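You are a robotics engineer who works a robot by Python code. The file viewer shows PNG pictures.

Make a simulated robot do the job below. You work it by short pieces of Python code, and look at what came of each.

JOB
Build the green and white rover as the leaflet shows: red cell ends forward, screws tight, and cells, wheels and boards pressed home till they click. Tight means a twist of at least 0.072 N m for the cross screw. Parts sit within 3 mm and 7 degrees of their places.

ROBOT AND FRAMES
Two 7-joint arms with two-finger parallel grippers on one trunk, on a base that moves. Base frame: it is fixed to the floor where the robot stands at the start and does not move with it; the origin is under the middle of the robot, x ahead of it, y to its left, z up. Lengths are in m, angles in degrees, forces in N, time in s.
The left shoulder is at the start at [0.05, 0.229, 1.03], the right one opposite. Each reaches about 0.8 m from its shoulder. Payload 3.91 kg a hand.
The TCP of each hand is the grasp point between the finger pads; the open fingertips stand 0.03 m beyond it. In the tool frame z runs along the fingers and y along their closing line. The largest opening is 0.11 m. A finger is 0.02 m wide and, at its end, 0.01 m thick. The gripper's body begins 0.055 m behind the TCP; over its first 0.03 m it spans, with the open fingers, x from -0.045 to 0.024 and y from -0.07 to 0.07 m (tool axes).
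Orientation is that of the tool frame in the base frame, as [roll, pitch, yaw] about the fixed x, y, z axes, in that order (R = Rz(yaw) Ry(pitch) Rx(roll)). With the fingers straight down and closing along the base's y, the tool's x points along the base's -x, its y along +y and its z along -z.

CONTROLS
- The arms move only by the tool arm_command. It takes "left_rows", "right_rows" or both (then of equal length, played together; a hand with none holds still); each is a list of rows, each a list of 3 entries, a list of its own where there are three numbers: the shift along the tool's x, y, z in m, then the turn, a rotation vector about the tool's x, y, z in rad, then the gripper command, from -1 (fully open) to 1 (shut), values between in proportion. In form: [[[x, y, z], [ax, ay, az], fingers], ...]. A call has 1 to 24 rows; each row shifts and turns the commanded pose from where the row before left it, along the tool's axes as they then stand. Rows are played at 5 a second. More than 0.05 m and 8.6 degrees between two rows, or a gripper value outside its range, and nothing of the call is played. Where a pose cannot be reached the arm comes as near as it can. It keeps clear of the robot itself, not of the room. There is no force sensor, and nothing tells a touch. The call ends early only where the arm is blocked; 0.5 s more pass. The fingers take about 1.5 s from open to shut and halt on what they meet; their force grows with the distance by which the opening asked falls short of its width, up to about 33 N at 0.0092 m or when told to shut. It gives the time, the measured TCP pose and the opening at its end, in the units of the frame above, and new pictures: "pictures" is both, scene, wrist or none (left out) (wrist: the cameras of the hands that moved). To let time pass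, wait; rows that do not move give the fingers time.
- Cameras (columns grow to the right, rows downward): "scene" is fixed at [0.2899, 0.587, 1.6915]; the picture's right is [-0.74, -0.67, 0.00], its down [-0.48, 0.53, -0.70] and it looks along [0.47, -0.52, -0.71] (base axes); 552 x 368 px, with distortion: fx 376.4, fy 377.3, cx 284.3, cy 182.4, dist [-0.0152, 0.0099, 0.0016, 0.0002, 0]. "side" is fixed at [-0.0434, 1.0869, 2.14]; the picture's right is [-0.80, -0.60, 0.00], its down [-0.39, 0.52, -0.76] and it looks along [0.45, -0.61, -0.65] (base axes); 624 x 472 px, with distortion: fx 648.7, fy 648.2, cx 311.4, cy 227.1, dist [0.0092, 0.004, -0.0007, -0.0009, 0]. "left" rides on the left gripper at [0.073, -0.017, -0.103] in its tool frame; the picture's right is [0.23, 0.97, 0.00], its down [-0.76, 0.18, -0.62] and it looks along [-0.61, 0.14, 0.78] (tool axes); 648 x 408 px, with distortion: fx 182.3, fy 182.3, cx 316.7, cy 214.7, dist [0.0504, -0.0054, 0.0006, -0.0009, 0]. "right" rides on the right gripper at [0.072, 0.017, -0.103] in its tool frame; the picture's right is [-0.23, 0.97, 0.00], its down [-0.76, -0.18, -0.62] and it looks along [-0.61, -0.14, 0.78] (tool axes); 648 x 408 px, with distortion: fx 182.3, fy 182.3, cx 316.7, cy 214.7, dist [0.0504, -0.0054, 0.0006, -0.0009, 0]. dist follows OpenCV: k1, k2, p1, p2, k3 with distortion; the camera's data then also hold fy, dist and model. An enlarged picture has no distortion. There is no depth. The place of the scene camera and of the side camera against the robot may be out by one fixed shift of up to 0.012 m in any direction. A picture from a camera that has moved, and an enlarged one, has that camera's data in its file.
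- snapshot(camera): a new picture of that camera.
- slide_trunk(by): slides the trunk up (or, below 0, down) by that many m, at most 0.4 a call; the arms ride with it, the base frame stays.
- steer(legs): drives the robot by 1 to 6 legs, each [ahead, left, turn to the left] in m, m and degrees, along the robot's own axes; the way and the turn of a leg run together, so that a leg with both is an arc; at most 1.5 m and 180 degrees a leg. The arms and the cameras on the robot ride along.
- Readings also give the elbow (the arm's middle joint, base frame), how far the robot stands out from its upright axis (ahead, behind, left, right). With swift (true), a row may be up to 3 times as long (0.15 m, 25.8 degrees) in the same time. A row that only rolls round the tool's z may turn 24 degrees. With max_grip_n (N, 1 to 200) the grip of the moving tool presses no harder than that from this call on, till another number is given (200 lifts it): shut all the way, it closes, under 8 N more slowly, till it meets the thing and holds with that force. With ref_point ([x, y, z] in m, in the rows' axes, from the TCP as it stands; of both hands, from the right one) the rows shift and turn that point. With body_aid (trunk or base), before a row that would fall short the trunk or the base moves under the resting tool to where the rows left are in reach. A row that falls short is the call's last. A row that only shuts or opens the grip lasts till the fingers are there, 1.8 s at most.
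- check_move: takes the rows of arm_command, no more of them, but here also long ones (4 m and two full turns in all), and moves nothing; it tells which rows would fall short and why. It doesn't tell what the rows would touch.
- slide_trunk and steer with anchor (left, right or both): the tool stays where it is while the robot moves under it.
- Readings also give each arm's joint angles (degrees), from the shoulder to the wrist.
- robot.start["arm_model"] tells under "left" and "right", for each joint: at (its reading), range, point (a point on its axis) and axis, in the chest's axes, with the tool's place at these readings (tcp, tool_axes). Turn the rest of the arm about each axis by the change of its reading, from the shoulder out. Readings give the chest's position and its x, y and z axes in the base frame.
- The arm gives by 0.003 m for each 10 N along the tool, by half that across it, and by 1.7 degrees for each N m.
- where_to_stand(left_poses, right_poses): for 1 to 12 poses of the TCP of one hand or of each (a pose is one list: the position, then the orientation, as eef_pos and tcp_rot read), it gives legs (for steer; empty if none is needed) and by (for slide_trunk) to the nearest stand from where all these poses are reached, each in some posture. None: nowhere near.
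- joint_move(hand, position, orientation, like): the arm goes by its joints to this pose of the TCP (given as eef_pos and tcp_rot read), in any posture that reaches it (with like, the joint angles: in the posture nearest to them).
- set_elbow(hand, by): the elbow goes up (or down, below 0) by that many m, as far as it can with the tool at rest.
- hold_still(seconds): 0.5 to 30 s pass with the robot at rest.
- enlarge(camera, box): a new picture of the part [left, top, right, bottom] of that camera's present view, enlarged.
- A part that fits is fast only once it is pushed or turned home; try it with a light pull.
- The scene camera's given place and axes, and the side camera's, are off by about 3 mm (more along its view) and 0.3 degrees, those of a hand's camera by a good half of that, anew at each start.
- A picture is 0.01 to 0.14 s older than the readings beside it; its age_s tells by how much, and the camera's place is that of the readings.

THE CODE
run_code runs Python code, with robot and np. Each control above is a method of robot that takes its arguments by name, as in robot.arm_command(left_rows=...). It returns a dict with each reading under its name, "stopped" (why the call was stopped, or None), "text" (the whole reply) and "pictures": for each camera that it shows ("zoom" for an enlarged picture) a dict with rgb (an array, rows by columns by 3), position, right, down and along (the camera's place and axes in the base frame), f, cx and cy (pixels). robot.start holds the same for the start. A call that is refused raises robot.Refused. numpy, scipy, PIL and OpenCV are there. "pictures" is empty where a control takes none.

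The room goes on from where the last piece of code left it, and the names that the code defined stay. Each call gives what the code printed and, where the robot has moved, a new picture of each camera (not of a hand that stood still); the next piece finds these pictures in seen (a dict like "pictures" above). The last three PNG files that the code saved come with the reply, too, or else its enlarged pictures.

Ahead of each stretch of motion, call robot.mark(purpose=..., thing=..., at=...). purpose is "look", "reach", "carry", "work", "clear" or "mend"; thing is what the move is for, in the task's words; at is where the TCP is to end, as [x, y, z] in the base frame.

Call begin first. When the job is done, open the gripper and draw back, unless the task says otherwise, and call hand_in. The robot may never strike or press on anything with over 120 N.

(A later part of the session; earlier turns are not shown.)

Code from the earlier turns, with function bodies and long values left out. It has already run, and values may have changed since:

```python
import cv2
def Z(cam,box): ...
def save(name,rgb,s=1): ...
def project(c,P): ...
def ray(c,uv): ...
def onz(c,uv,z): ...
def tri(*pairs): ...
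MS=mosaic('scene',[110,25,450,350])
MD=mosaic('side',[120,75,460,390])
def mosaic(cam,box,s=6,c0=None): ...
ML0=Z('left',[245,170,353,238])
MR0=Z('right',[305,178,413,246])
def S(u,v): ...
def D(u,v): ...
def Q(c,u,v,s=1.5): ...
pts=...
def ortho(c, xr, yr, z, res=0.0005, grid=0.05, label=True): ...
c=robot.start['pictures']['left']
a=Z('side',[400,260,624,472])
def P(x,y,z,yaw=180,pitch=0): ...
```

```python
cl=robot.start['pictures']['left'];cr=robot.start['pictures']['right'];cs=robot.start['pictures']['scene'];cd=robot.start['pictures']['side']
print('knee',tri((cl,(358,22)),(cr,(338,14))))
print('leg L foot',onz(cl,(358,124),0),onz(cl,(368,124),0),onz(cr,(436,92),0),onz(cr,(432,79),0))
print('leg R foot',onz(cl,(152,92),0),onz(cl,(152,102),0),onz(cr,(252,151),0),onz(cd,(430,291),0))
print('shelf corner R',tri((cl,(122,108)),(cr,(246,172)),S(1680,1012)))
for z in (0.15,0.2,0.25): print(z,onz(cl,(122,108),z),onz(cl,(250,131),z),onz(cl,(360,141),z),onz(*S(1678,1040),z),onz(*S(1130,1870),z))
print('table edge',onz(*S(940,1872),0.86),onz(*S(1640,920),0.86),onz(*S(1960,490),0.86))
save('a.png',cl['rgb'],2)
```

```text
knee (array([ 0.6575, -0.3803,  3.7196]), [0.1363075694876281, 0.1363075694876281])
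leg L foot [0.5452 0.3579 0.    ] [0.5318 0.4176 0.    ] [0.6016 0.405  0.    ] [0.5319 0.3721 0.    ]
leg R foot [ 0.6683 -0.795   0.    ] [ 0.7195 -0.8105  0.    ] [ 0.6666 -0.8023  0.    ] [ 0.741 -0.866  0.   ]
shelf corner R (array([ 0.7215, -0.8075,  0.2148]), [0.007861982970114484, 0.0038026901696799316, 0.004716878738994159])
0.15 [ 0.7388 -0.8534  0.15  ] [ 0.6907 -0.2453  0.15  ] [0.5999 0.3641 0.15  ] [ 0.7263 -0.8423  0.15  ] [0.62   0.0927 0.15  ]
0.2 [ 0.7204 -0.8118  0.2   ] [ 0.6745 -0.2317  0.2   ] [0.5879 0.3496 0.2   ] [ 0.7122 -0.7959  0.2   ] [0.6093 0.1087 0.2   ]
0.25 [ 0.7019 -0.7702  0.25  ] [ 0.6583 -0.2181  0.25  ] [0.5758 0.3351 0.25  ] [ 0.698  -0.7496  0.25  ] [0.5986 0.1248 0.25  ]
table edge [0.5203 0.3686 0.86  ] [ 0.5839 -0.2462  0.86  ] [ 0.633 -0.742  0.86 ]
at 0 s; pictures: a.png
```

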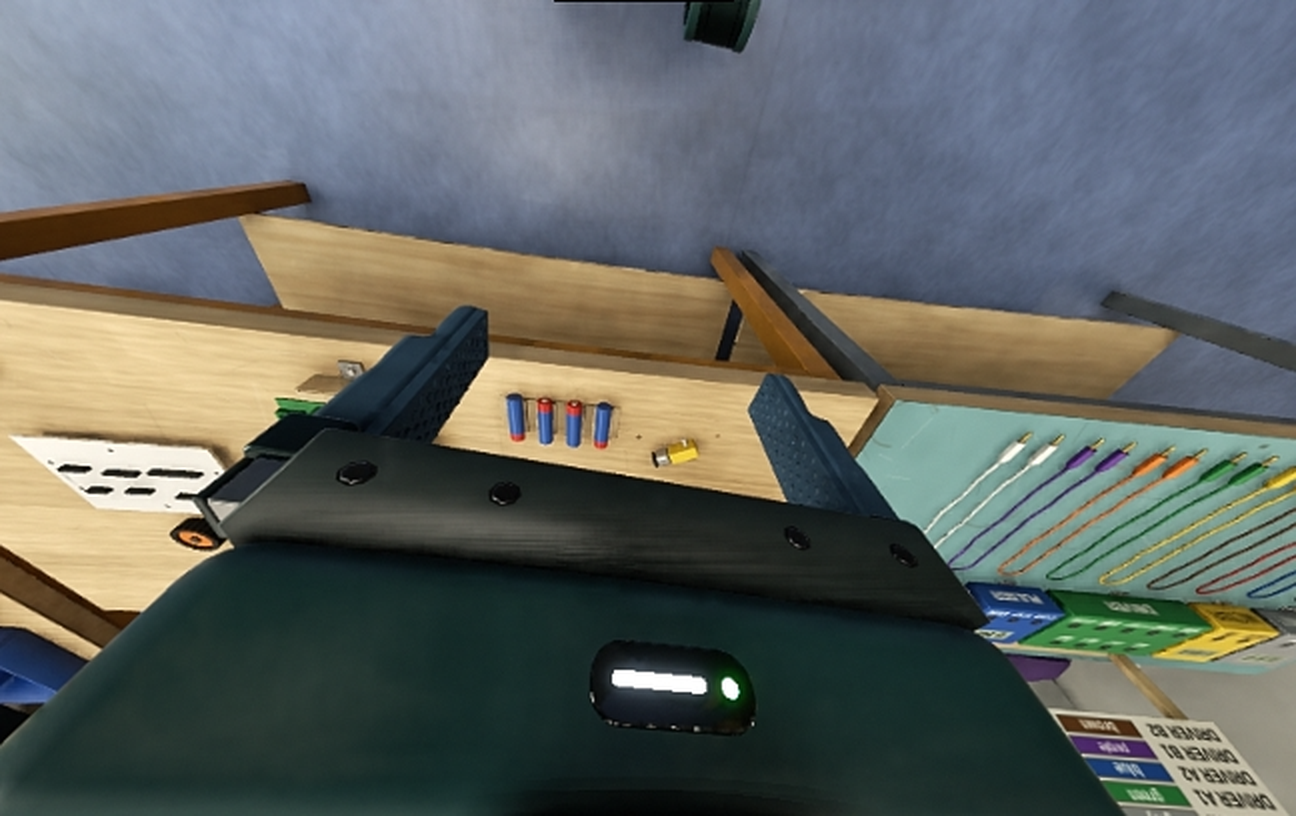

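```python
from scipy.spatial.transform import Rotation as Rot
from scipy.optimize import least_squares
zb=Z('side',[400,260,624,472])
print('knee',tri((cl,(358,15)),Q(zb,392,462,1.3)))
za=Z('right',[520,175,648,275])
print('yellow top',tri(Q(za,581,520,1.6),S(716,1003),D(777,1043)))
print('red top',tri(Q(za,1040,553,1.6),S(538,1083),D(637,1111)))
print('yellow hole',tri(Q(za,247,274,1.6),S(738,1200),D(790,1258)))
print('red hole',tri(Q(za,495,235,1.6),S(591,1325),D(663,1375)))
print('wheel cap',tri(Q(za,171,411,1.6),S(563,1053),D(566,1153)))
print('leaflet TL',tri(S(538,355),D(502,430)),'TR',tri(S(1037,56),D(977,61)))
AM=robot.start['arm_model']
def fk(hand,q,full=False):
    m=AM[hand]; T=np.eye(4); pts=[];axs=[]
    for i in range(7):
        a=np.array(m['axis'][i],float);a/=np.linalg.norm(a);p=np.array(m['point'][i])
        pts.append(T[:3,:3]@p+T[:3,3]);axs.append(T[:3,:3]@a)
        R=Rot.from_rotvec(a*np.radians(q[i]-m['at'][i])).as_matrix()
        E=np.eye(4);E[:3,:3]=R;E[:3,3]=p-R@p;T=T@E
    p=T[:3,:3]@np.array(m['tcp'])+T[:3,3];R=T[:3,:3]@np.array(m['tool_axes']).T
    return (p,R,np.array(pts),np.array(axs)) if full else (p,R)
def ik(hand,p,R,q0,it=80,mar=4):
    q=np.array(q0,float);rg=np.array(AM[hand]['range']);mid=rg.mean(1);half=(rg[:,1]-rg[:,0])/2
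    for k in range(it):
        pc,Rc,pts,axs=fk(hand,q,True)
        e=np.r_[p-pc,0.3*Rot.from_matrix(R@Rc.T).as_rotvec()]
        J=np.vstack([np.cross(axs,pc-pts).T,0.3*axs.T])
        Ji=J.T@np.linalg.inv(J@J.T+1e-4*np.eye(6))
        n=-((q-mid)/half)**5*0.15
        dq=Ji@e+(np.eye(7)-Ji@J)@n*(k<it-15)
        dq*=min(1,0.3/max(np.abs(dq).max(),1e-9))
        q=np.clip(q+np.degrees(dq),rg[:,0]+mar,rg[:,1]-mar)
    pc,Rc=fk(hand,q)
    return q,np.linalg.norm(p-pc),np.degrees(Rot.from_matrix(R@Rc.T).magnitude())
R0=np.diag([-1.,1,-1])
def Rz(a): return Rot.from_euler('z',a,degrees=True).as_matrix()
def Rd(yaw,tilt=0,tdir=None):
    # fingers down; yaw 0 = start pose (camera on the -x side). tilt: fingers lean toward heading tdir (default: yaw)
    R=Rz(yaw)@R0
    if tilt:
        td=np.radians(yaw if tdir is None else tdir); ax=np.array([np.sin(td),-np.cos(td),0])
        R=Rot.from_rotvec(ax*np.radians(tilt)).as_matrix()@R
    return R
def toch(stand,p,R):
    x,y,h,z=stand; B=Rz(h); return B.T@(np.array(p)-[x,y,z]),B.T@R
print(Rd(0,30)[:,2])
st=(0.30,-0.17,0,1.12)
for nm,p in [('cell',(0.63,0.07,0.89)),('rear',(0.79,-0.2,0.93)),('front',(0.70,-0.22,0.93))]:
    q=AM['left']['at']
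    for yaw in (0,45,90,135,180):
        q,e,a=ik('left',*toch(st,p,Rd(yaw)),q);print(nm,yaw,q.round(0),round(e,4),round(a,1),fk('left',q,True)[2][3].round(2))
    q=AM['left']['at']
    for yaw in (-45,-90,-135,-180):
        q,e,a=ik('left',*toch(st,p,Rd(yaw)),q);print(nm,yaw,q.round(0),round(e,4),round(a,1),fk('left',q,True)[2][3].round(2))
```

```text
knee (array([0.1953, 0.0939, 0.6924]), [0.05635588824720911, 0.056355888247209066])
yellow top (array([0.7654, 0.2362, 1.0487]), [0.005571692064833363, 0.004686249298373633, 0.004709040132772576])
red top (array([0.763 , 0.3227, 1.0783]), [0.0046521398223487685, 0.004243241069877156, 0.004177206901363571])
yellow hole (array([0.7653, 0.2391, 0.9224]), [0.005267432114936206, 0.004759740396984606, 0.0045357362308961])
red hole (array([0.764 , 0.3241, 0.9224]), [0.004620108996861591, 0.004181831743174014, 0.004422123009138253])
wheel cap (array([0.8746, 0.2503, 0.9249]), [0.025522704911641374, 0.018536406888947574, 0.015562707928147564])
leaflet TL (array([1.1378, 0.011 , 1.0906]), [0.0034119781191079483, 0.0034119781191080515]) TR (array([ 1.1394, -0.3752,  1.1226]), [0.005367159974155523, 0.00536715997415561])
[ 0.5    0.    -0.866]
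cell 0 [  85.   67.  -93.  132.  -97.   86. -114.] 0.0 0.0 [ 0.19  0.51 -0.01]
cell 45 [ 84.  67. -92. 132. -97.  86. -69.] 0.0 0.0 [ 0.19  0.51 -0.02]
cell 90 [ 83.  67. -92. 132. -97.  86. -24.] 0.0 0.0 [ 0.19  0.51 -0.02]
cell 135 [ 83.  67. -92. 132. -97.  86.  21.] 0.0 0.0 [ 0.19  0.51 -0.02]
cell 180 [ 83.  67. -92. 132. -97.  86.  66.] 0.0 0.0 [ 0.19  0.51 -0.02]
cell -45 [  86.   66.  -95.  132.  -97.   85. -159.] 0.0 0.0 [ 0.19  0.51 -0.01]
cell -90 [ 101.   65. -112.  132.  -94.   78. -168.] 0.0002 35.0 [0.2  0.5  0.02]
cell -135 [ 108.   64. -119.  132.  -93.   75. -168.] 0.0005 79.7 [0.2  0.5  0.04]
cell -180 [ 112.   63. -124.  133.  -92.   73. -168.] 0.0007 124.6 [0.2  0.5  0.05]
rear 0 [  96.    5.  -99.   74.  -82.   84. -112.] 0.0 0.0 [0.36 0.24 0.03]
rear 45 [  97.    5. -100.   74.  -81.   83.  -67.] 0.0 0.0 [0.36 0.24 0.03]
rear 90 [  97.    5. -100.   74.  -81.   83.  -22.] 0.0 0.0 [0.36 0.24 0.03]
rear 135 [  97.    5. -100.   74.  -81.   83.   23.] 0.0 0.0 [0.36 0.24 0.03]
rear 180 [  97.    5. -100.   74.  -81.   83.   68.] 0.0 0.0 [0.36 0.24 0.03]
rear -45 [  95.    6.  -97.   74.  -84.   85. -157.] 0.0 0.0 [0.36 0.24 0.02]
rear -90 [  91.    6.  -91.   74.  -89.   89. -168.] 0.0002 33.7 [0.36 0.24 0.  ]
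rear -135 [  90.    6.  -90.   74.  -90.   90. -168.] 0.0004 78.6 [0.36 0.24 0.  ]
rear -180 [  90.    6.  -90.   75.  -90.   90. -168.] 0.0006 123.6 [0.36 0.24 0.  ]
front 0 [  99.    6. -100.   93.  -81.   81.  -95.] 0.0 0.0 [0.36 0.24 0.05]
front 45 [ 100.    6. -101.   93.  -81.   80.  -50.] 0.0 0.0 [0.36 0.24 0.05]
front 90 [ 100.    6. -101.   93.  -81.   80.   -5.] 0.0 0.0 [0.36 0.24 0.05]
front 135 [ 100.    6. -101.   93.  -81.   80.   40.] 0.0 0.0 [0.36 0.24 0.05]
front 180 [ 100.    6. -101.   93.  -81.   80.   85.] 0.0 0.0 [0.36 0.24 0.05]
front -45 [  98.    7.  -98.   93.  -83.   82. -139.] 0.0 0.0 [0.36 0.25 0.04]
front -90 [  91.    7.  -91.   93.  -89.   89. -168.] 0.0001 15.8 [0.36 0.25 0.01]
front -135 [  91.    7.  -91.   93.  -90.   89. -168.] 0.0003 60.7 [0.36 0.25 0.  ]
front -180 [  90.    7.  -90.   94.  -90.   90. -168.] 0.0004 105.7 [0.36 0.25 0.  ]
at 0 s; pictures: 063_zoom.png, 064_zoom.png
```

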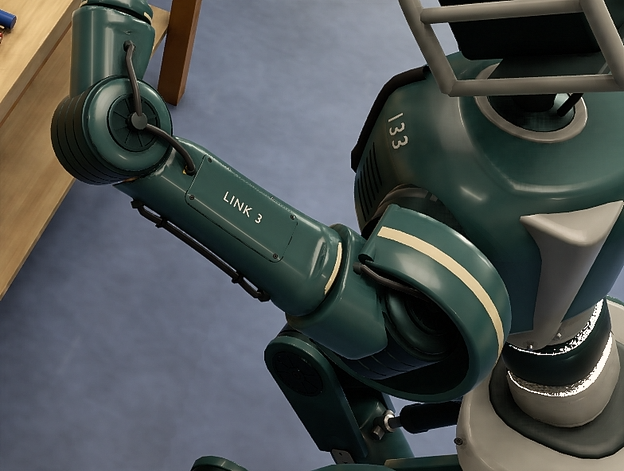

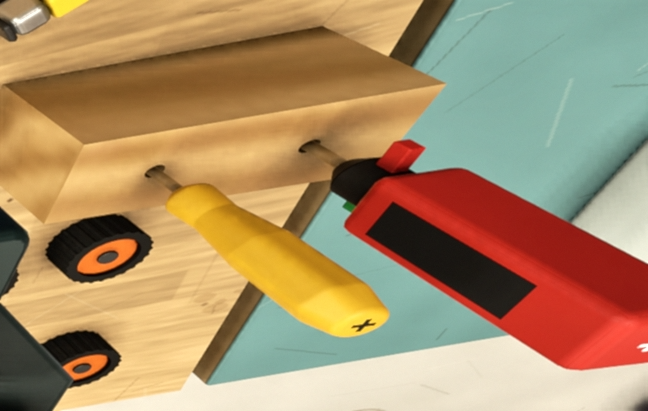

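```python
print('L knee',tri((cl,(358,15)),Q(zb,215,468,1)))
print('R knee',tri((cr,(338,8)),Q(zb,300,345,1)))
print(robot.check_move(left_rows=[[[0,0,0.1],[0,0,0],-1]])['text'])
```

```text
L knee (array([0.2008, 0.1326, 0.4733]), [0.012717241995901575, 0.012717241995901614])
R knee (array([ 0.1947, -0.148 ,  0.3987]), [0.00505954745520534, 0.0050595474552053675])
every row is in reach
at 0 s; pictures: scene, side
```

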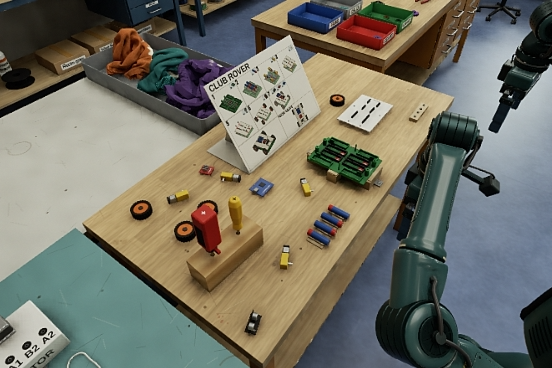

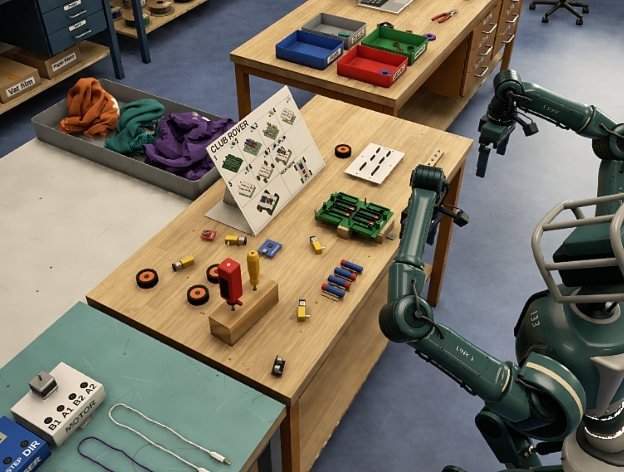

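```python
LOG=[]
def show(r,hand=None):
    keys=['t','stopped']+([hand+'_eef_pos',hand+'_tcp_rot',hand+'_width',hand+'_joint angles',hand+'_elbow'] if hand else [k for k in r if k not in('text','pictures','t','stopped','chest axes')])
    print({k:(np.round(r[k],4).tolist() if isinstance(r[k],np.ndarray) else r[k]) for k in keys if k in r})
robot.mark(purpose="reach",thing="cells",at=[0.63,0.0,1.0])
r=robot.slide_trunk(by=0.08); show(r)
r=robot.steer(legs=[[0.30,-0.20,0]]); show(r); last=r
```

```text
{'t': 1.5, 'stopped': None, 'left_eef_pos': [0.4104, 0.066, 1.2093], 'left_tcp_rot': [180.0, 0.0, 180.0], 'left_width': 0.1099, 'left_joint angles': [120.4, 19.3, -77.5, 80.5, -62.8, 115.1, -109.3], 'left_elbow': [0.3033, 0.3106, 1.2649], 'right_eef_pos': [0.3945, -0.2653, 1.2896], 'right_tcp_rot': [-180.0, 0.1, 180.0], 'right_width': 0.11, 'right_joint angles': [-18.7, 146.7, 47.4, 75.3, -39.1, 111.1, -150.7], 'right_elbow': [0.1496, -0.3872, 1.3593], 'trunk travel left (down, up)': [-0.33, 0.173], 'robot x, y, heading': [-0.002, -0.0019, -0.2], 'stands out': [0.456, 0.295, 0.38, 0.461], 'chest position': [-0.0003, 0.0004, 1.1094]}
{'t': 4.2, 'stopped': None, 'left_eef_pos': [0.7148, -0.1274, 1.2106], 'left_tcp_rot': [180.0, 0.0, -179.9], 'left_width': 0.1099, 'left_joint angles': [120.5, 19.2, -77.4, 80.4, -62.8, 115.1, -109.3], 'left_elbow': [0.6089, 0.1191, 1.264], 'right_eef_pos': [0.6985, -0.4575, 1.2905], 'right_tcp_rot': [-180.0, 0.1, -179.9], 'right_width': 0.11, 'right_joint angles': [-18.7, 146.8, 47.4, 75.2, -39.1, 111.2, -150.8], 'right_elbow': [0.452, -0.5819, 1.3589], 'trunk travel left (down, up)': [-0.329, 0.174], 'robot x, y, heading': [0.3025, -0.1958, 0.1], 'stands out': [0.456, 0.295, 0.38, 0.461], 'chest position': [0.303, -0.195, 1.1095]}
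at 4 s; pictures: scene, right, left, side
```

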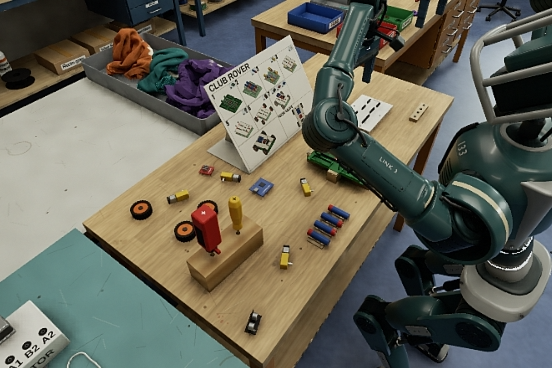

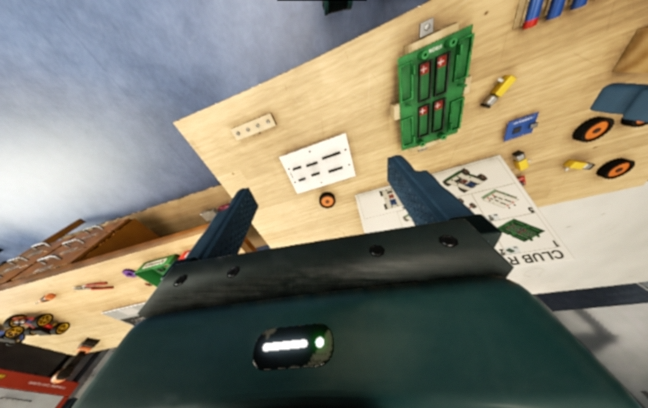

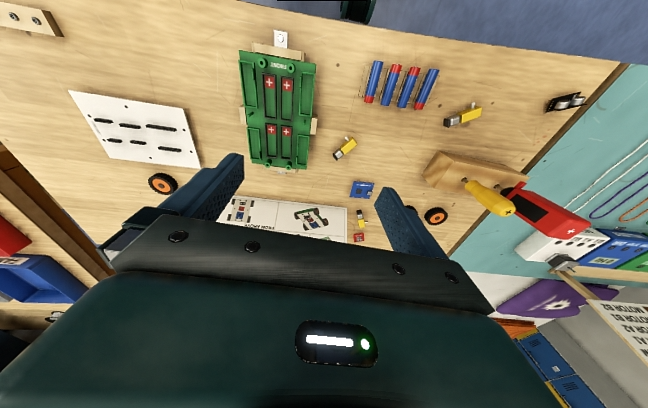

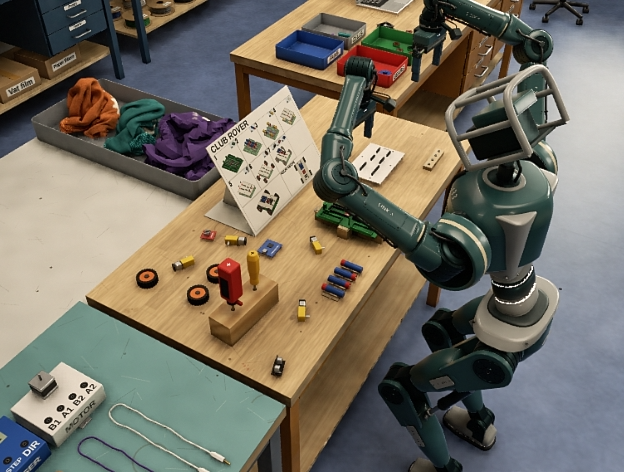

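```python
for h in ('left','right'):
    c=seen[h]; print(h,c['position'],c['along'],last[h+'_eef_pos'],fk(h,last[h+'_joint angles'])[0]+last['chest position'])
L1=mosaic('left',[215,15,500,205]); R1=mosaic('right',[215,5,600,215])
L1b=mosaic('left',[0,0,220,200])
print(L1['position'],R1['position'])
save('a.png',L1['rgb'])
```

```text
left [ 0.6428 -0.1456  1.3134] [ 0.6071  0.1421 -0.7819] [0.7148, -0.1274, 1.2106] [ 0.7141 -0.1294  1.2111]
right [ 0.6241 -0.4424  1.3932] [ 0.6072 -0.1413 -0.7819] [0.6985, -0.4575, 1.2905] [ 0.6969 -0.4586  1.2915]
[ 0.6428 -0.1456  1.3134] [ 0.6241 -0.4424  1.3932]
at 4 s; pictures: a.png
```

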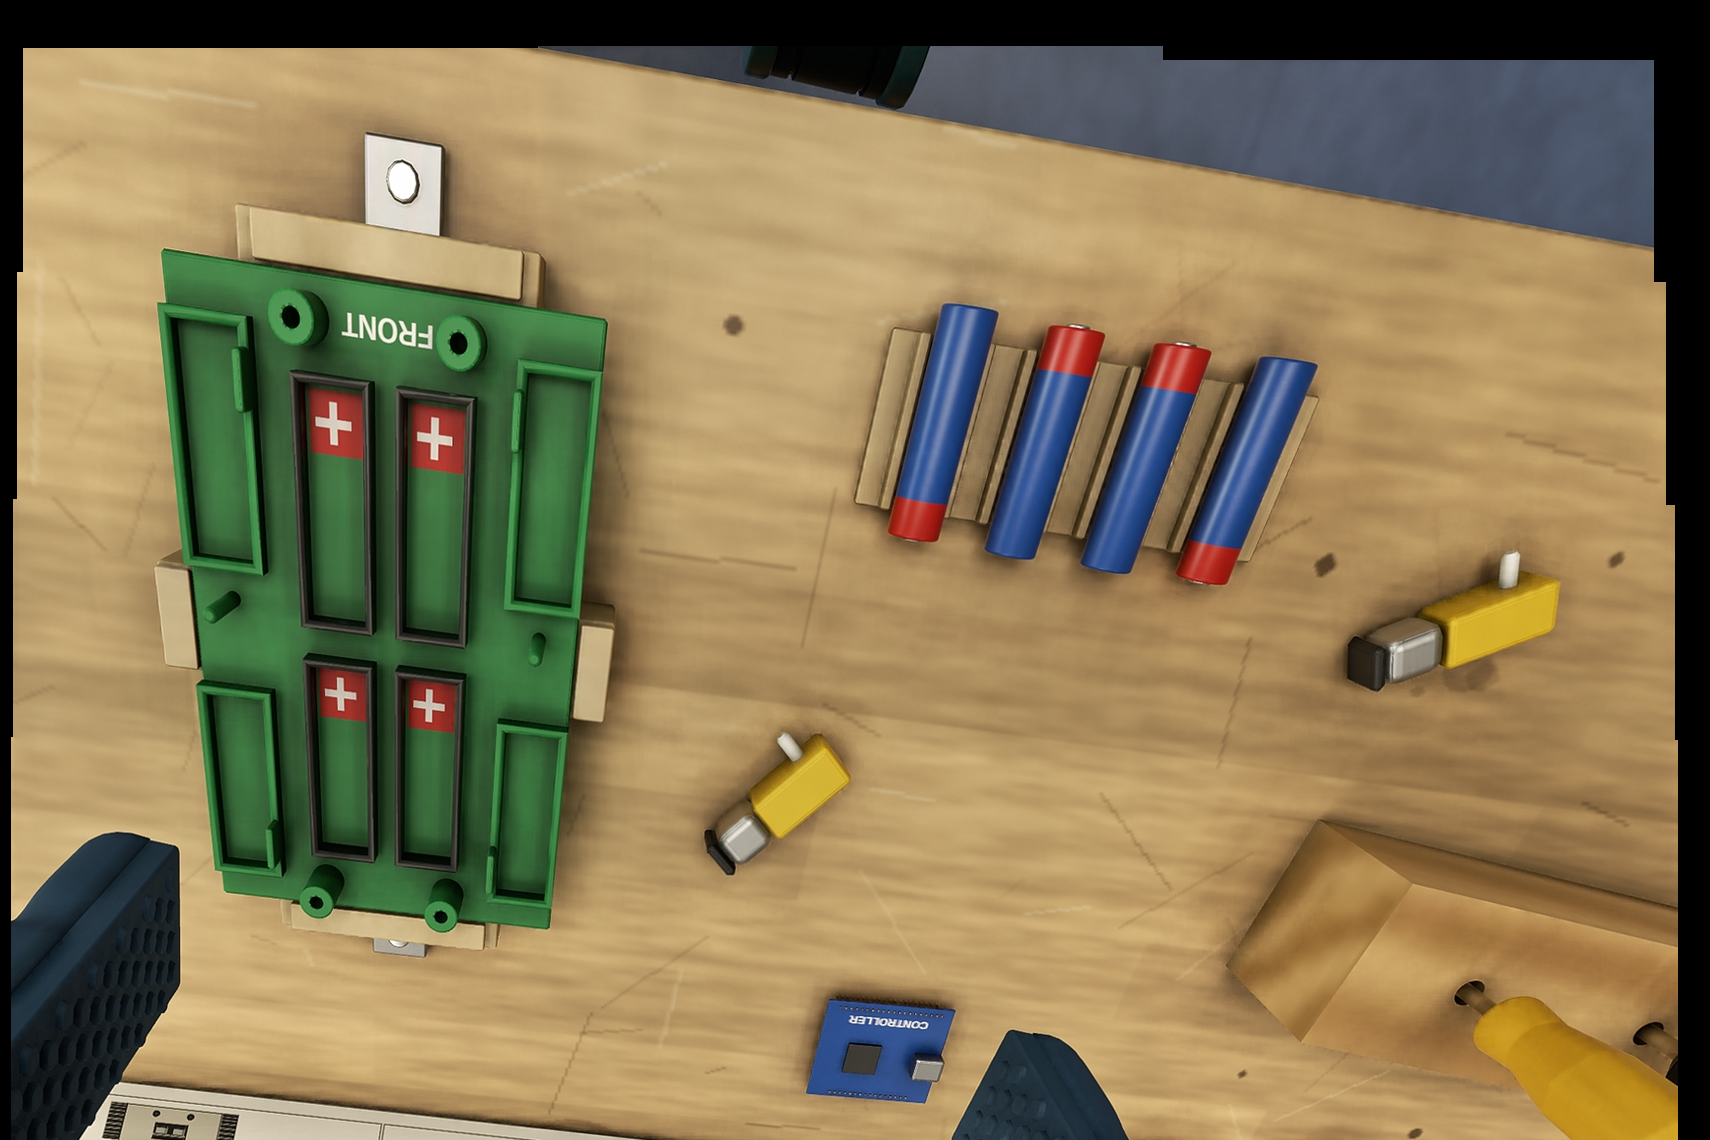

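```python
save('a.png',R1['rgb'][:,:2000])
```

```text
at 4 s; pictures: a.png
```

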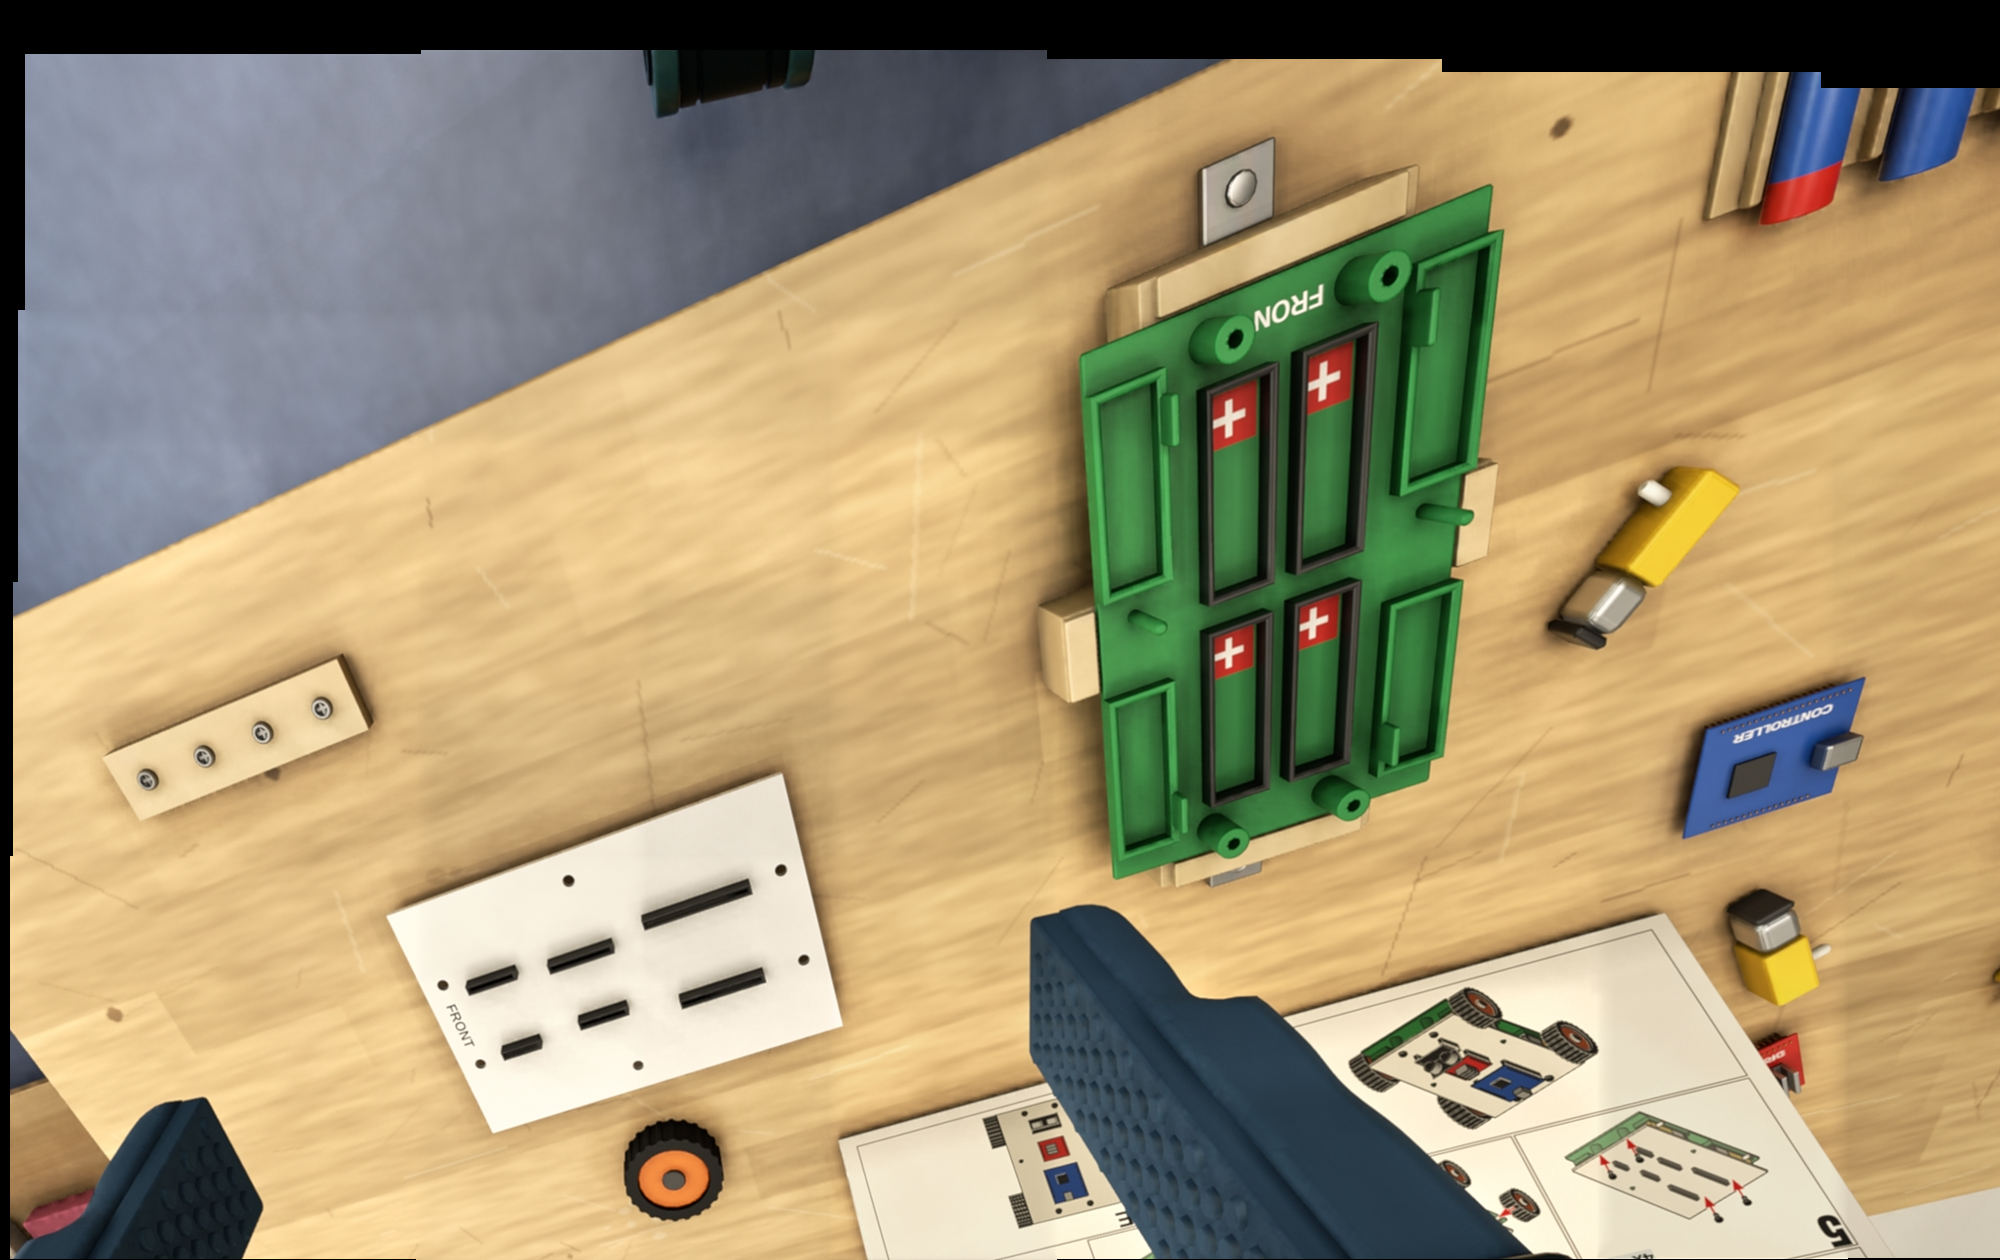

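```python
def blob(c,uv,r=10,mode='dark'):
    u,v=uv
    for it in range(2):
        x0,y0=int(round(u))-r,int(round(v))-r
        w=c['rgb'][max(y0,0):y0+2*r+1,max(x0,0):x0+2*r+1].astype(float)
        if w.shape[:2]!=(2*r+1,2*r+1): return (u,v)
        g=w.mean(2) if mode=='dark' else -w.min(2)
        if mode=='darkg': g=w[...,1]
        yy,xx=np.mgrid[0:2*r+1,0:2*r+1]; m=(xx-r)**2+(yy-r)**2<=r*r
        lo=np.percentile(g[m],3);hi=np.percentile(g[m],80)
        ww=np.clip(((lo+hi)/2-g)/(0.25*(hi-lo)+1e-6)+0.5,0,1)*m
        u,v=x0+(ww*xx).sum()/ww.sum(),y0+(ww*yy).sum()/ww.sum()
    return (u,v)
def Rc(c): 
    M=np.array([c['right'],c['down'],c['along']]).T; U,_,Vt=np.linalg.svd(M); return U@Vt
VIEWS={} ; OBS=[]
def addview(name,cam,c,pos=None,R=None,sp=0.001,sr=0.05):
    VIEWS[name]=dict(cam=cam,pos=np.array(c['position'] if pos is None else pos),R=Rc(c) if R is None else R,sp=sp,sr=sr)
def ob(view,c,pt,uv,s=1.0):
    OBS.append((view,pt,np.array([(uv[0]-c['cx'])/c['f'],(uv[1]-c['cy'])/c['f']]),s/c['f']))
addview('S','scene',MS,sp=1e-5,sr=1e-4);addview('D','side',MD,sp=1e-5,sr=1e-4)
addview('L0','left',ML0);addview('R0','right',MR0);addview('L1','left',L1);addview('R1','right',R1)
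for n,p in pts.items():
    n={'postFR':'postFM','postFL':'postFP'}.get(n,n)
    if n in('postFM','postFP'): p=p[:1]
    for c,uv in p:
        v='S' if c is MS else 'D' if c is MD else 'L0' if c is ML0 else 'R0'
        if n in('dot','dot2'): uv=blob(c,uv,12)
        ob(v,c,n,uv,1.0 if n in('dot','dot2') else 2)
T={'postFM':((290,317),(1234,340),(1527,783),(1557,811)),'postFP':((459,343),(1390,275),(1487,834),(1516,864)),
'postBM':((316,903),(1234,843),(1241,660),(1247,703)),'postBP':((441,917),(1354,805),(1196,704),(1202,751)),
'plusFM':((333,424),(1229,418),(1473,798),(1504,832)),'plusFP':((434,439),(1324,381),(1445,832),(1474,868)),
'plusBM':((340,693),(1229,654),(1343,741),(1362,782)),'plusBP':((428,705),(1314,622),(1313,773),(1332,816)),
'bolt':((402,181),(1241,188),None,None),'dot2':((734,325),(1561,127),None,None),'dot':((1325,565),None,None,None),
'dot3':((1616,559),None,(991,1473),(1061,1505)),'dot4':((1242,1074),None,(405,1074),(399,1188)),'dot5':(None,(115,1014),(1723,373),(1774,347)),
'cFM':((163,250),(1081,355),(1573,781),(1607,806)),'cFP':((607,320),(1492,185),(1460,918),(1496,950)),'cBP':((549,927),(1429,780),(1138,767),(1146,823)),'cBM':((223,890),(1115,878),None,None),
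'yhole':((1469,993),None,(738,1200),(790,1258)),
'dh0':(None,(781,870),(1446,581),(1466,604)),'dh1':(None,(804,960),(1378,554),(1390,579)),'dh2':(None,(443,985),(1571,450),(1600,448)),'dh3':(None,(480,1064),(1505,427),(1526,425)),'dh4':(None,(568,881),(1558,522),(1588,531)),'dh5':(None,(638,1065),(1411,467),(1422,478)),
'sc0':(None,(322,708),(1762,523),(1813,520)),'sc1':(None,(262,732),(1781,501),(1833,494)),'sc2':(None,(204,756),(1798,480),(1852,469)),'sc3':(None,(147,779),(1815,459),(1872,444)),
}
for n,t in T.items():
    for v,c,uv in zip(('L1','R1','S','D'),(L1,R1,MS,MD),t):
        if uv is None: continue
        if v=='S': uv=S(*uv)[1]
        if v=='D': uv=D(*uv)[1]
        s=2
        if n.startswith('post'): uv=blob(c,uv,(13 if v in('L1','R1') and n[4]=='F' else 9 if v in('L1','R1') else 6),'darkg'); s=0.7
        if n.startswith('dot') or (n.startswith('dh') and n!='dh3'): uv=blob(c,uv,11 if n.startswith('dot') else 8); s=0.7
        if n.startswith('plus') and v in('S','D'): s=4
        if n=='yhole': s=3
        ob(v,c,n,uv,s)
CAMS=['scene','side','left','right']
HE={k:np.zeros(6) for k in CAMS}; PT={}; VC={}
def vpose(v,he,vc):
    V=VIEWS[v]; R1_=Rot.from_rotvec(vc[3:]).as_matrix()@V['R']
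    return V['pos']+vc[:3]+V['R']@he[:3], R1_@Rot.from_rotvec(he[3:]).as_matrix()
EXTRA=[]
def BA(verbose=True):
    from collections import Counter
    cnt=Counter(o[1] for o in OBS); names=[n for n in cnt if cnt[n]>1 or n in PT]; vs=list(VIEWS)
    for n in names:
        if n not in PT:
            A=np.zeros((3,3));b=np.zeros(3)
            for v,p,xy,s in OBS:
                if p==n:
                    o,R=vpose(v,HE[VIEWS[v]['cam']],VC.get(v,np.zeros(6)));d=R@np.r_[xy,1];d/=np.linalg.norm(d);M=np.eye(3)-np.outer(d,d);A+=M;b+=M@o
            PT[n]=np.linalg.solve(A,b)
    O=[o for o in OBS if o[1] in names]
    vi=np.array([vs.index(o[0]) for o in O]);pi=np.array([names.index(o[1]) for o in O]);xy=np.array([o[2] for o in O]);sg=np.array([o[3] for o in O])
    x0=np.r_[np.concatenate([HE[k] for k in CAMS]),np.concatenate([VC.get(v,np.zeros(6)) for v in vs]),np.concatenate([PT[n] for n in names])]
    hs=np.concatenate([[0.008]*3+[np.radians(0.3)]*3]*2+[[0.0015]*3+[np.radians(0.15)]*3]*2)
    vsg=np.concatenate([[VIEWS[v]['sp']]*3+[np.radians(VIEWS[v]['sr'])]*3 for v in vs])
    def res(x):
        he=x[:24].reshape(4,6);vc=x[24:24+6*len(vs)].reshape(-1,6);P=x[24+6*len(vs):].reshape(-1,3)
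        ps=[vpose(v,he[CAMS.index(VIEWS[v]['cam'])],vc[i]) for i,v in enumerate(vs)]
        o=np.array([p[0] for p in ps])[vi];R=np.array([p[1] for p in ps])[vi]
        d=np.einsum('nij,ni->nj',R,P[pi]-o); e=(d[:,:2]/d[:,2:]-xy)/sg[:,None]
        Pd=dict(zip(names,P)); H=dict(zip(CAMS,he))
        ex=[np.atleast_1d(f(Pd,H)) for f in EXTRA]
        return np.concatenate([e.ravel(),x[:24]/hs,vc.ravel()/vsg]+ex)
    sol=least_squares(res,x0,loss='soft_l1',f_scale=2,x_scale=0.001)
    x=sol.x
    for i,k in enumerate(CAMS): HE[k]=x[6*i:6*i+6]
    for i,v in enumerate(vs): VC[v]=x[24+6*i:30+6*i]
    for i,n in enumerate(names): PT[n]=x[24+6*len(vs)+3*i:][:3]
    e=sol.fun[:2*len(O)].reshape(-1,2)
    if verbose:
        print('rms',np.sqrt((e**2).mean()).round(2),'bad',[(O[i][0],O[i][1],e[i].round(1).tolist()) for i in range(len(O)) if np.abs(e[i]).max()>3])
        for k in CAMS: print(k,(HE[k][:3]*1e3).round(1),np.degrees(HE[k][3:]).round(2))
        for v in vs[2:]: print(v,(VC[v][:3]*1e3).round(1),np.degrees(VC[v][3:]).round(2))
def cor(c,v):
    o,R=vpose(v,HE[VIEWS[v]['cam']],VC.get(v,np.zeros(6))); d=dict(c); d.update(position=o,right=R[:,0],down=R[:,1],along=R[:,2]); return d
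BA()
for n,p in PT.items(): print(n,p)
```

```text
rms 19.95 bad [('R0', 'dot2', [-5.2, 2.9]), ('L1', 'dot4', [-0.8, 304.4]), ('S', 'dot4', [-1.3, 10.8]), ('D', 'dot4', [16.4, -0.6])]
scene [-9.5  4.6  0.6] [-0.25  0.22 -0.05]
side [-6.9 11.5  6.5] [0.16 0.33 0.24]
left [ 0.4 -0.8 -0.4] [-0.04  0.41 -0.  ]
right [-0.5  1.  -0. ] [-0.07 -0.01  0.03]
L0 [-0.6  0.3 -0.2] [0.01 0.01 0.  ]
R0 [ 0.5 -0.7  0.4] [-0.01 -0.02  0.  ]
L1 [ 0.1 -0.2  0.2] [ 0.02 -0.01  0.01]
R1 [-0.2  0.4 -0.1] [ 0.01  0.01 -0.  ]
dot [0.6477 0.1334 0.848 ]
nub2 [0.6066 0.0044 0.8612]
nub3 [0.6026 0.0406 0.8611]
shaft [0.6288 0.1901 0.8594]
dot2 [ 0.6318 -0.1024  0.8474]
bolt [ 0.6226 -0.2131  0.8558]
postFM [ 0.6611 -0.233   0.9081]
postFP [ 0.6558 -0.1851  0.9081]
postBM [ 0.8387 -0.2136  0.9081]
postBP [ 0.8334 -0.1656  0.9082]
plusFM [ 0.6858 -0.2232  0.8872]
plusFP [ 0.6824 -0.1912  0.8873]
plusBM [ 0.7664 -0.2145  0.8873]
plusBP [ 0.7626 -0.1825  0.8877]
dot3 [0.621  0.2382 0.8485]
dot4 [0.9597 0.2856 0.8812]
dot5 [ 0.8233 -0.7646  0.8485]
cFM [ 0.6552 -0.2758  0.8846]
cFP [ 0.6409 -0.1445  0.8863]
cBP [ 0.8384 -0.1227  0.8865]
cBM [ 0.8529 -0.2546  0.8858]
yhole [0.7658 0.2431 0.9186]
dh0 [ 0.8212 -0.4043  0.8654]
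dh1 [ 0.869  -0.399   0.8655]
dh2 [ 0.8405 -0.5816  0.8657]
dh3 [ 0.8884 -0.5766  0.8655]
dh4 [ 0.8029 -0.5051  0.8656]
dh5 [ 0.9086 -0.4935  0.8655]
sc0 [ 0.7043 -0.5916  0.8658]
sc1 [ 0.7072 -0.6214  0.8661]
sc2 [ 0.7106 -0.6512  0.8657]
sc3 [ 0.7136 -0.6811  0.8658]
at 4 s; pictures: none, as the robot has not moved
```

```python
OBS[:]=[o for o in OBS if not(o[0]=='L1' and o[1]=='dot4')]
for n in list(PT): del PT[n]
EXTRA[:]=[lambda P,H:np.diff([P[n][2] for n in('dot','dot2','dot3','dot5')])/0.0002,
 lambda P,H:np.diff([P[n][2] for n in('postFM','postFP','postBM','postBP')])/0.0002]
BA()
for n,p in PT.items(): print(n,p)
def frame():
    F=(PT['postFM']+PT['postFP'])/2;B=(PT['postBM']+PT['postBP'])/2
    th=np.degrees(np.arctan2(*(B-F)[1::-1])); return (F+B)/2,th,np.linalg.norm(B-F),np.linalg.norm(PT['postFM']-PT['postFP'])
C0,TH,_,_=frame(); print(frame())
def ortho2(c,o,th,ur,vr,z,res=0.0002,grid=0.01):
    us=np.arange(ur[1],ur[0],-res); vs=np.arange(vr[1],vr[0],-res)
    U,V=np.meshgrid(us,vs,indexing='ij'); ct,st_=np.cos(np.radians(th)),np.sin(np.radians(th))
    uv=project(c,np.stack([o[0]+U.ravel()*ct-V.ravel()*st_,o[1]+U.ravel()*st_+V.ravel()*ct,np.full(U.size,z)],1)).astype(np.float32)
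    im=np.ascontiguousarray(cv2.remap(c['rgb'],uv[:,0].reshape(U.shape),uv[:,1].reshape(U.shape),cv2.INTER_CUBIC))
    if grid:
        ov=im.copy()
        gu=np.arange(np.ceil(ur[0]/grid)*grid,ur[1],grid);gv=np.arange(np.ceil(vr[0]/grid)*grid,vr[1],grid)
        for x in gu: r=int(round((ur[1]-x)/res)); cv2.line(ov,(0,r),(im.shape[1],r),(0,255,255),1)
        for y in gv: q=int(round((vr[1]-y)/res)); cv2.line(ov,(q,0),(q,im.shape[0]),(0,255,255),1)
        im=cv2.addWeighted(im,0.72,ov,0.28,0)
        for x in gu: r=int(round((ur[1]-x)/res)); cv2.putText(im,'%d'%round(x*1e3),(2,r-2),0,0.4,(255,0,255),1)
        for y in gv: q=int(round((vr[1]-y)/res)); cv2.putText(im,'%d'%round(y*1e3),(q+2,12),0,0.4,(255,0,255),1)
    return im
a=ortho2(cor(L1,'L1'),C0,TH,(-0.11,0.11),(-0.08,0.08),0.895);b=ortho2(cor(R1,'R1'),C0,TH,(-0.11,0.11),(-0.08,0.08),0.895)
save('a.png',np.concatenate([a,b],1))
```

```text
rms 0.46 bad [('R0', 'dot2', [-4.7, 2.6])]
scene [-5.2  5.2  2.3] [-0.17  0.08  0.12]
side [-3.8  4.6  0.3] [-0.03  0.27  0.27]
left [ 0.9 -0.4 -0.1] [ 0.14  0.15 -0.1 ]
right [-1.   0.8  0.1] [-0.08 -0.09  0.01]
L0 [-0.4  0.2 -0.1] [0.   0.01 0.  ]
R0 [ 0.7 -0.8  0.1] [-0.02 -0.02 -0.01]
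L1 [0.2 0.2 0.1] [-0.    0.01  0.02]
R1 [-0.5  0.3  0.1] [ 0.01  0.01 -0.  ]
dot [0.6475 0.1313 0.8473]
nub2 [0.6063 0.0026 0.8609]
nub3 [0.6023 0.0387 0.8607]
shaft [0.6287 0.1881 0.8586]
dot2 [ 0.6313 -0.1039  0.8473]
bolt [ 0.6219 -0.2145  0.8558]
postFM [ 0.6604 -0.2343  0.9082]
postFP [ 0.6552 -0.1865  0.9082]
postBM [ 0.838  -0.215   0.9083]
postBP [ 0.8328 -0.1672  0.9083]
plusFM [ 0.6852 -0.2246  0.8873]
plusFP [ 0.6818 -0.1926  0.8874]
plusBM [ 0.7657 -0.216   0.8875]
plusBP [ 0.7619 -0.184   0.8879]
dot3 [0.6212 0.2359 0.8473]
dot4 [0.9921 0.2664 0.8472]
dot5 [ 0.823  -0.7668  0.8473]
cFM [ 0.6545 -0.2772  0.8846]
cFP [ 0.6403 -0.146   0.8863]
cBP [ 0.8377 -0.1243  0.8866]
cBM [ 0.8521 -0.2562  0.8862]
yhole [0.7661 0.2406 0.9176]
dh0 [ 0.8205 -0.4056  0.8653]
dh1 [ 0.8684 -0.4003  0.8654]
dh2 [ 0.8399 -0.5831  0.8653]
dh3 [ 0.8879 -0.5781  0.8651]
dh4 [ 0.8022 -0.5065  0.8653]
dh5 [ 0.908  -0.4949  0.8654]
sc0 [ 0.7036 -0.5932  0.865 ]
sc1 [ 0.7065 -0.6231  0.8652]
sc2 [ 0.71   -0.6531  0.8647]
sc3 [ 0.7131 -0.6831  0.8646]
(array([ 0.7466, -0.2007,  0.9082]), np.float64(6.201774632996157), np.float64(0.17863800252459053), np.float64(0.048146201114238306))
at 4 s; pictures: a.png
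```

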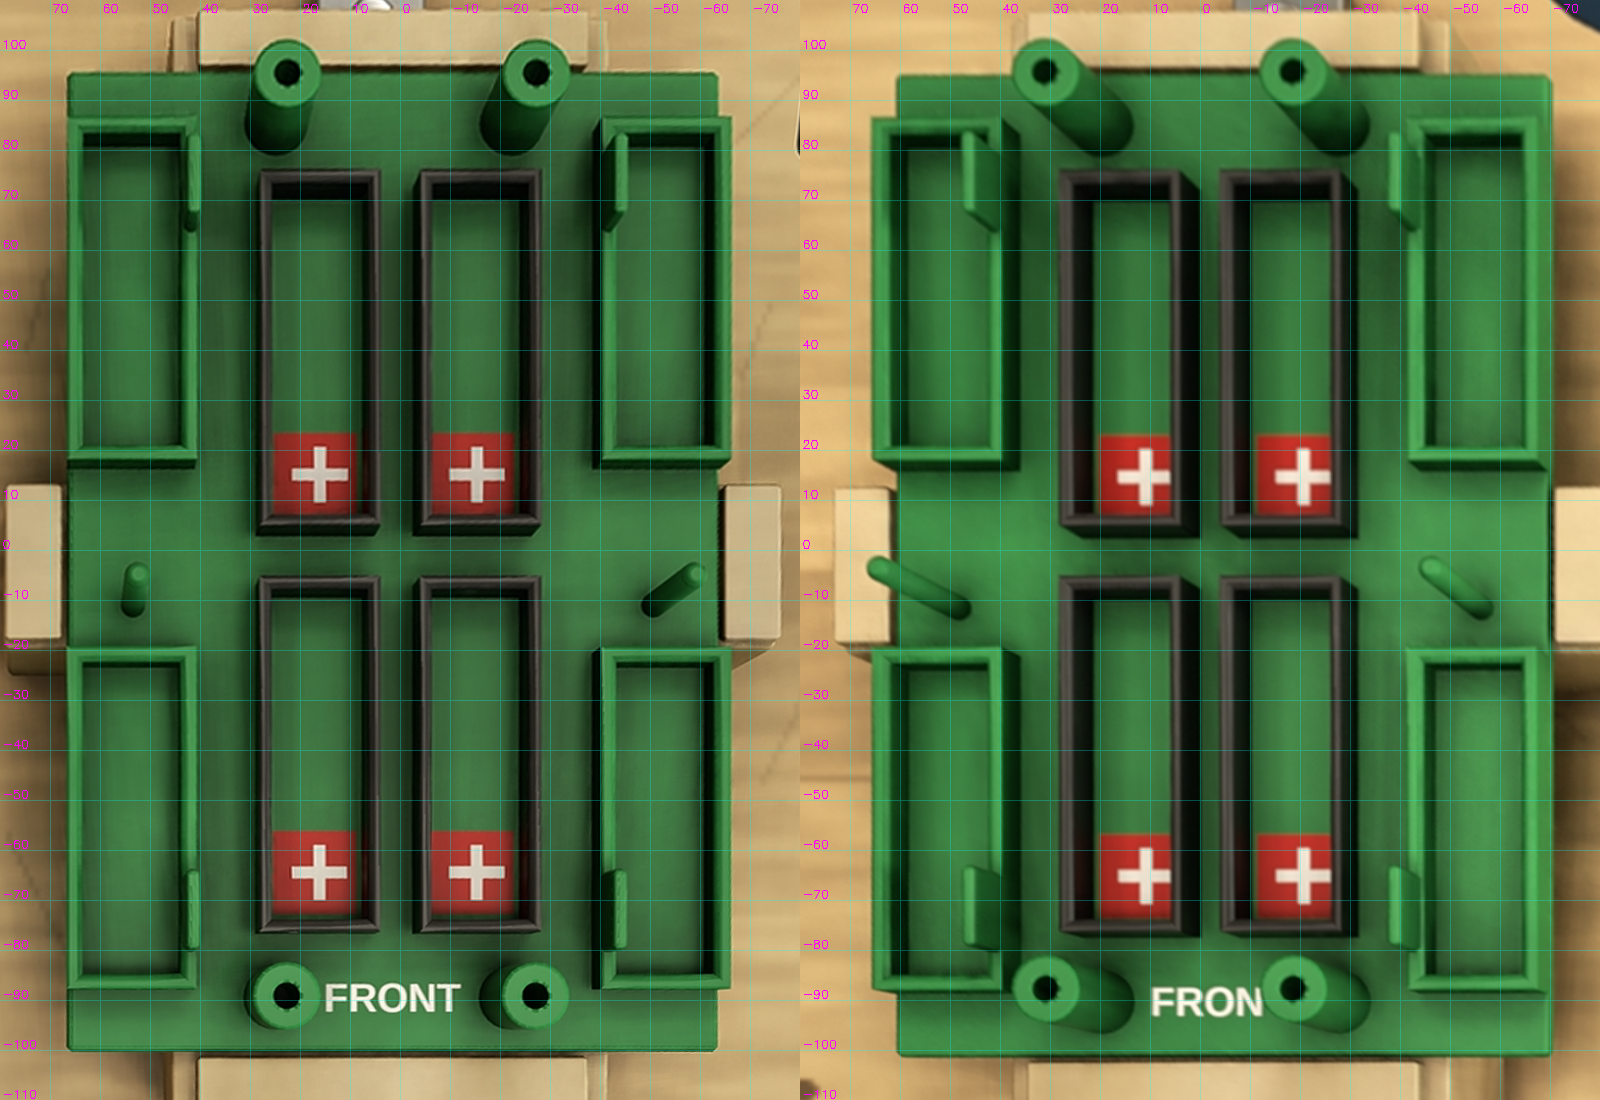

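```python
O0=np.array([0.62,0.02,0])
a=ortho2(cor(L1,'L1'),O0,TH,(-0.03,0.06),(-0.08,0.08),0.8607);b=ortho2(cor(ML0,'L0'),O0,TH,(-0.03,0.06),(-0.08,0.08),0.8607)
save('a.png',np.concatenate([a,b],1))
```

```text
at 4 s; pictures: a.png
```

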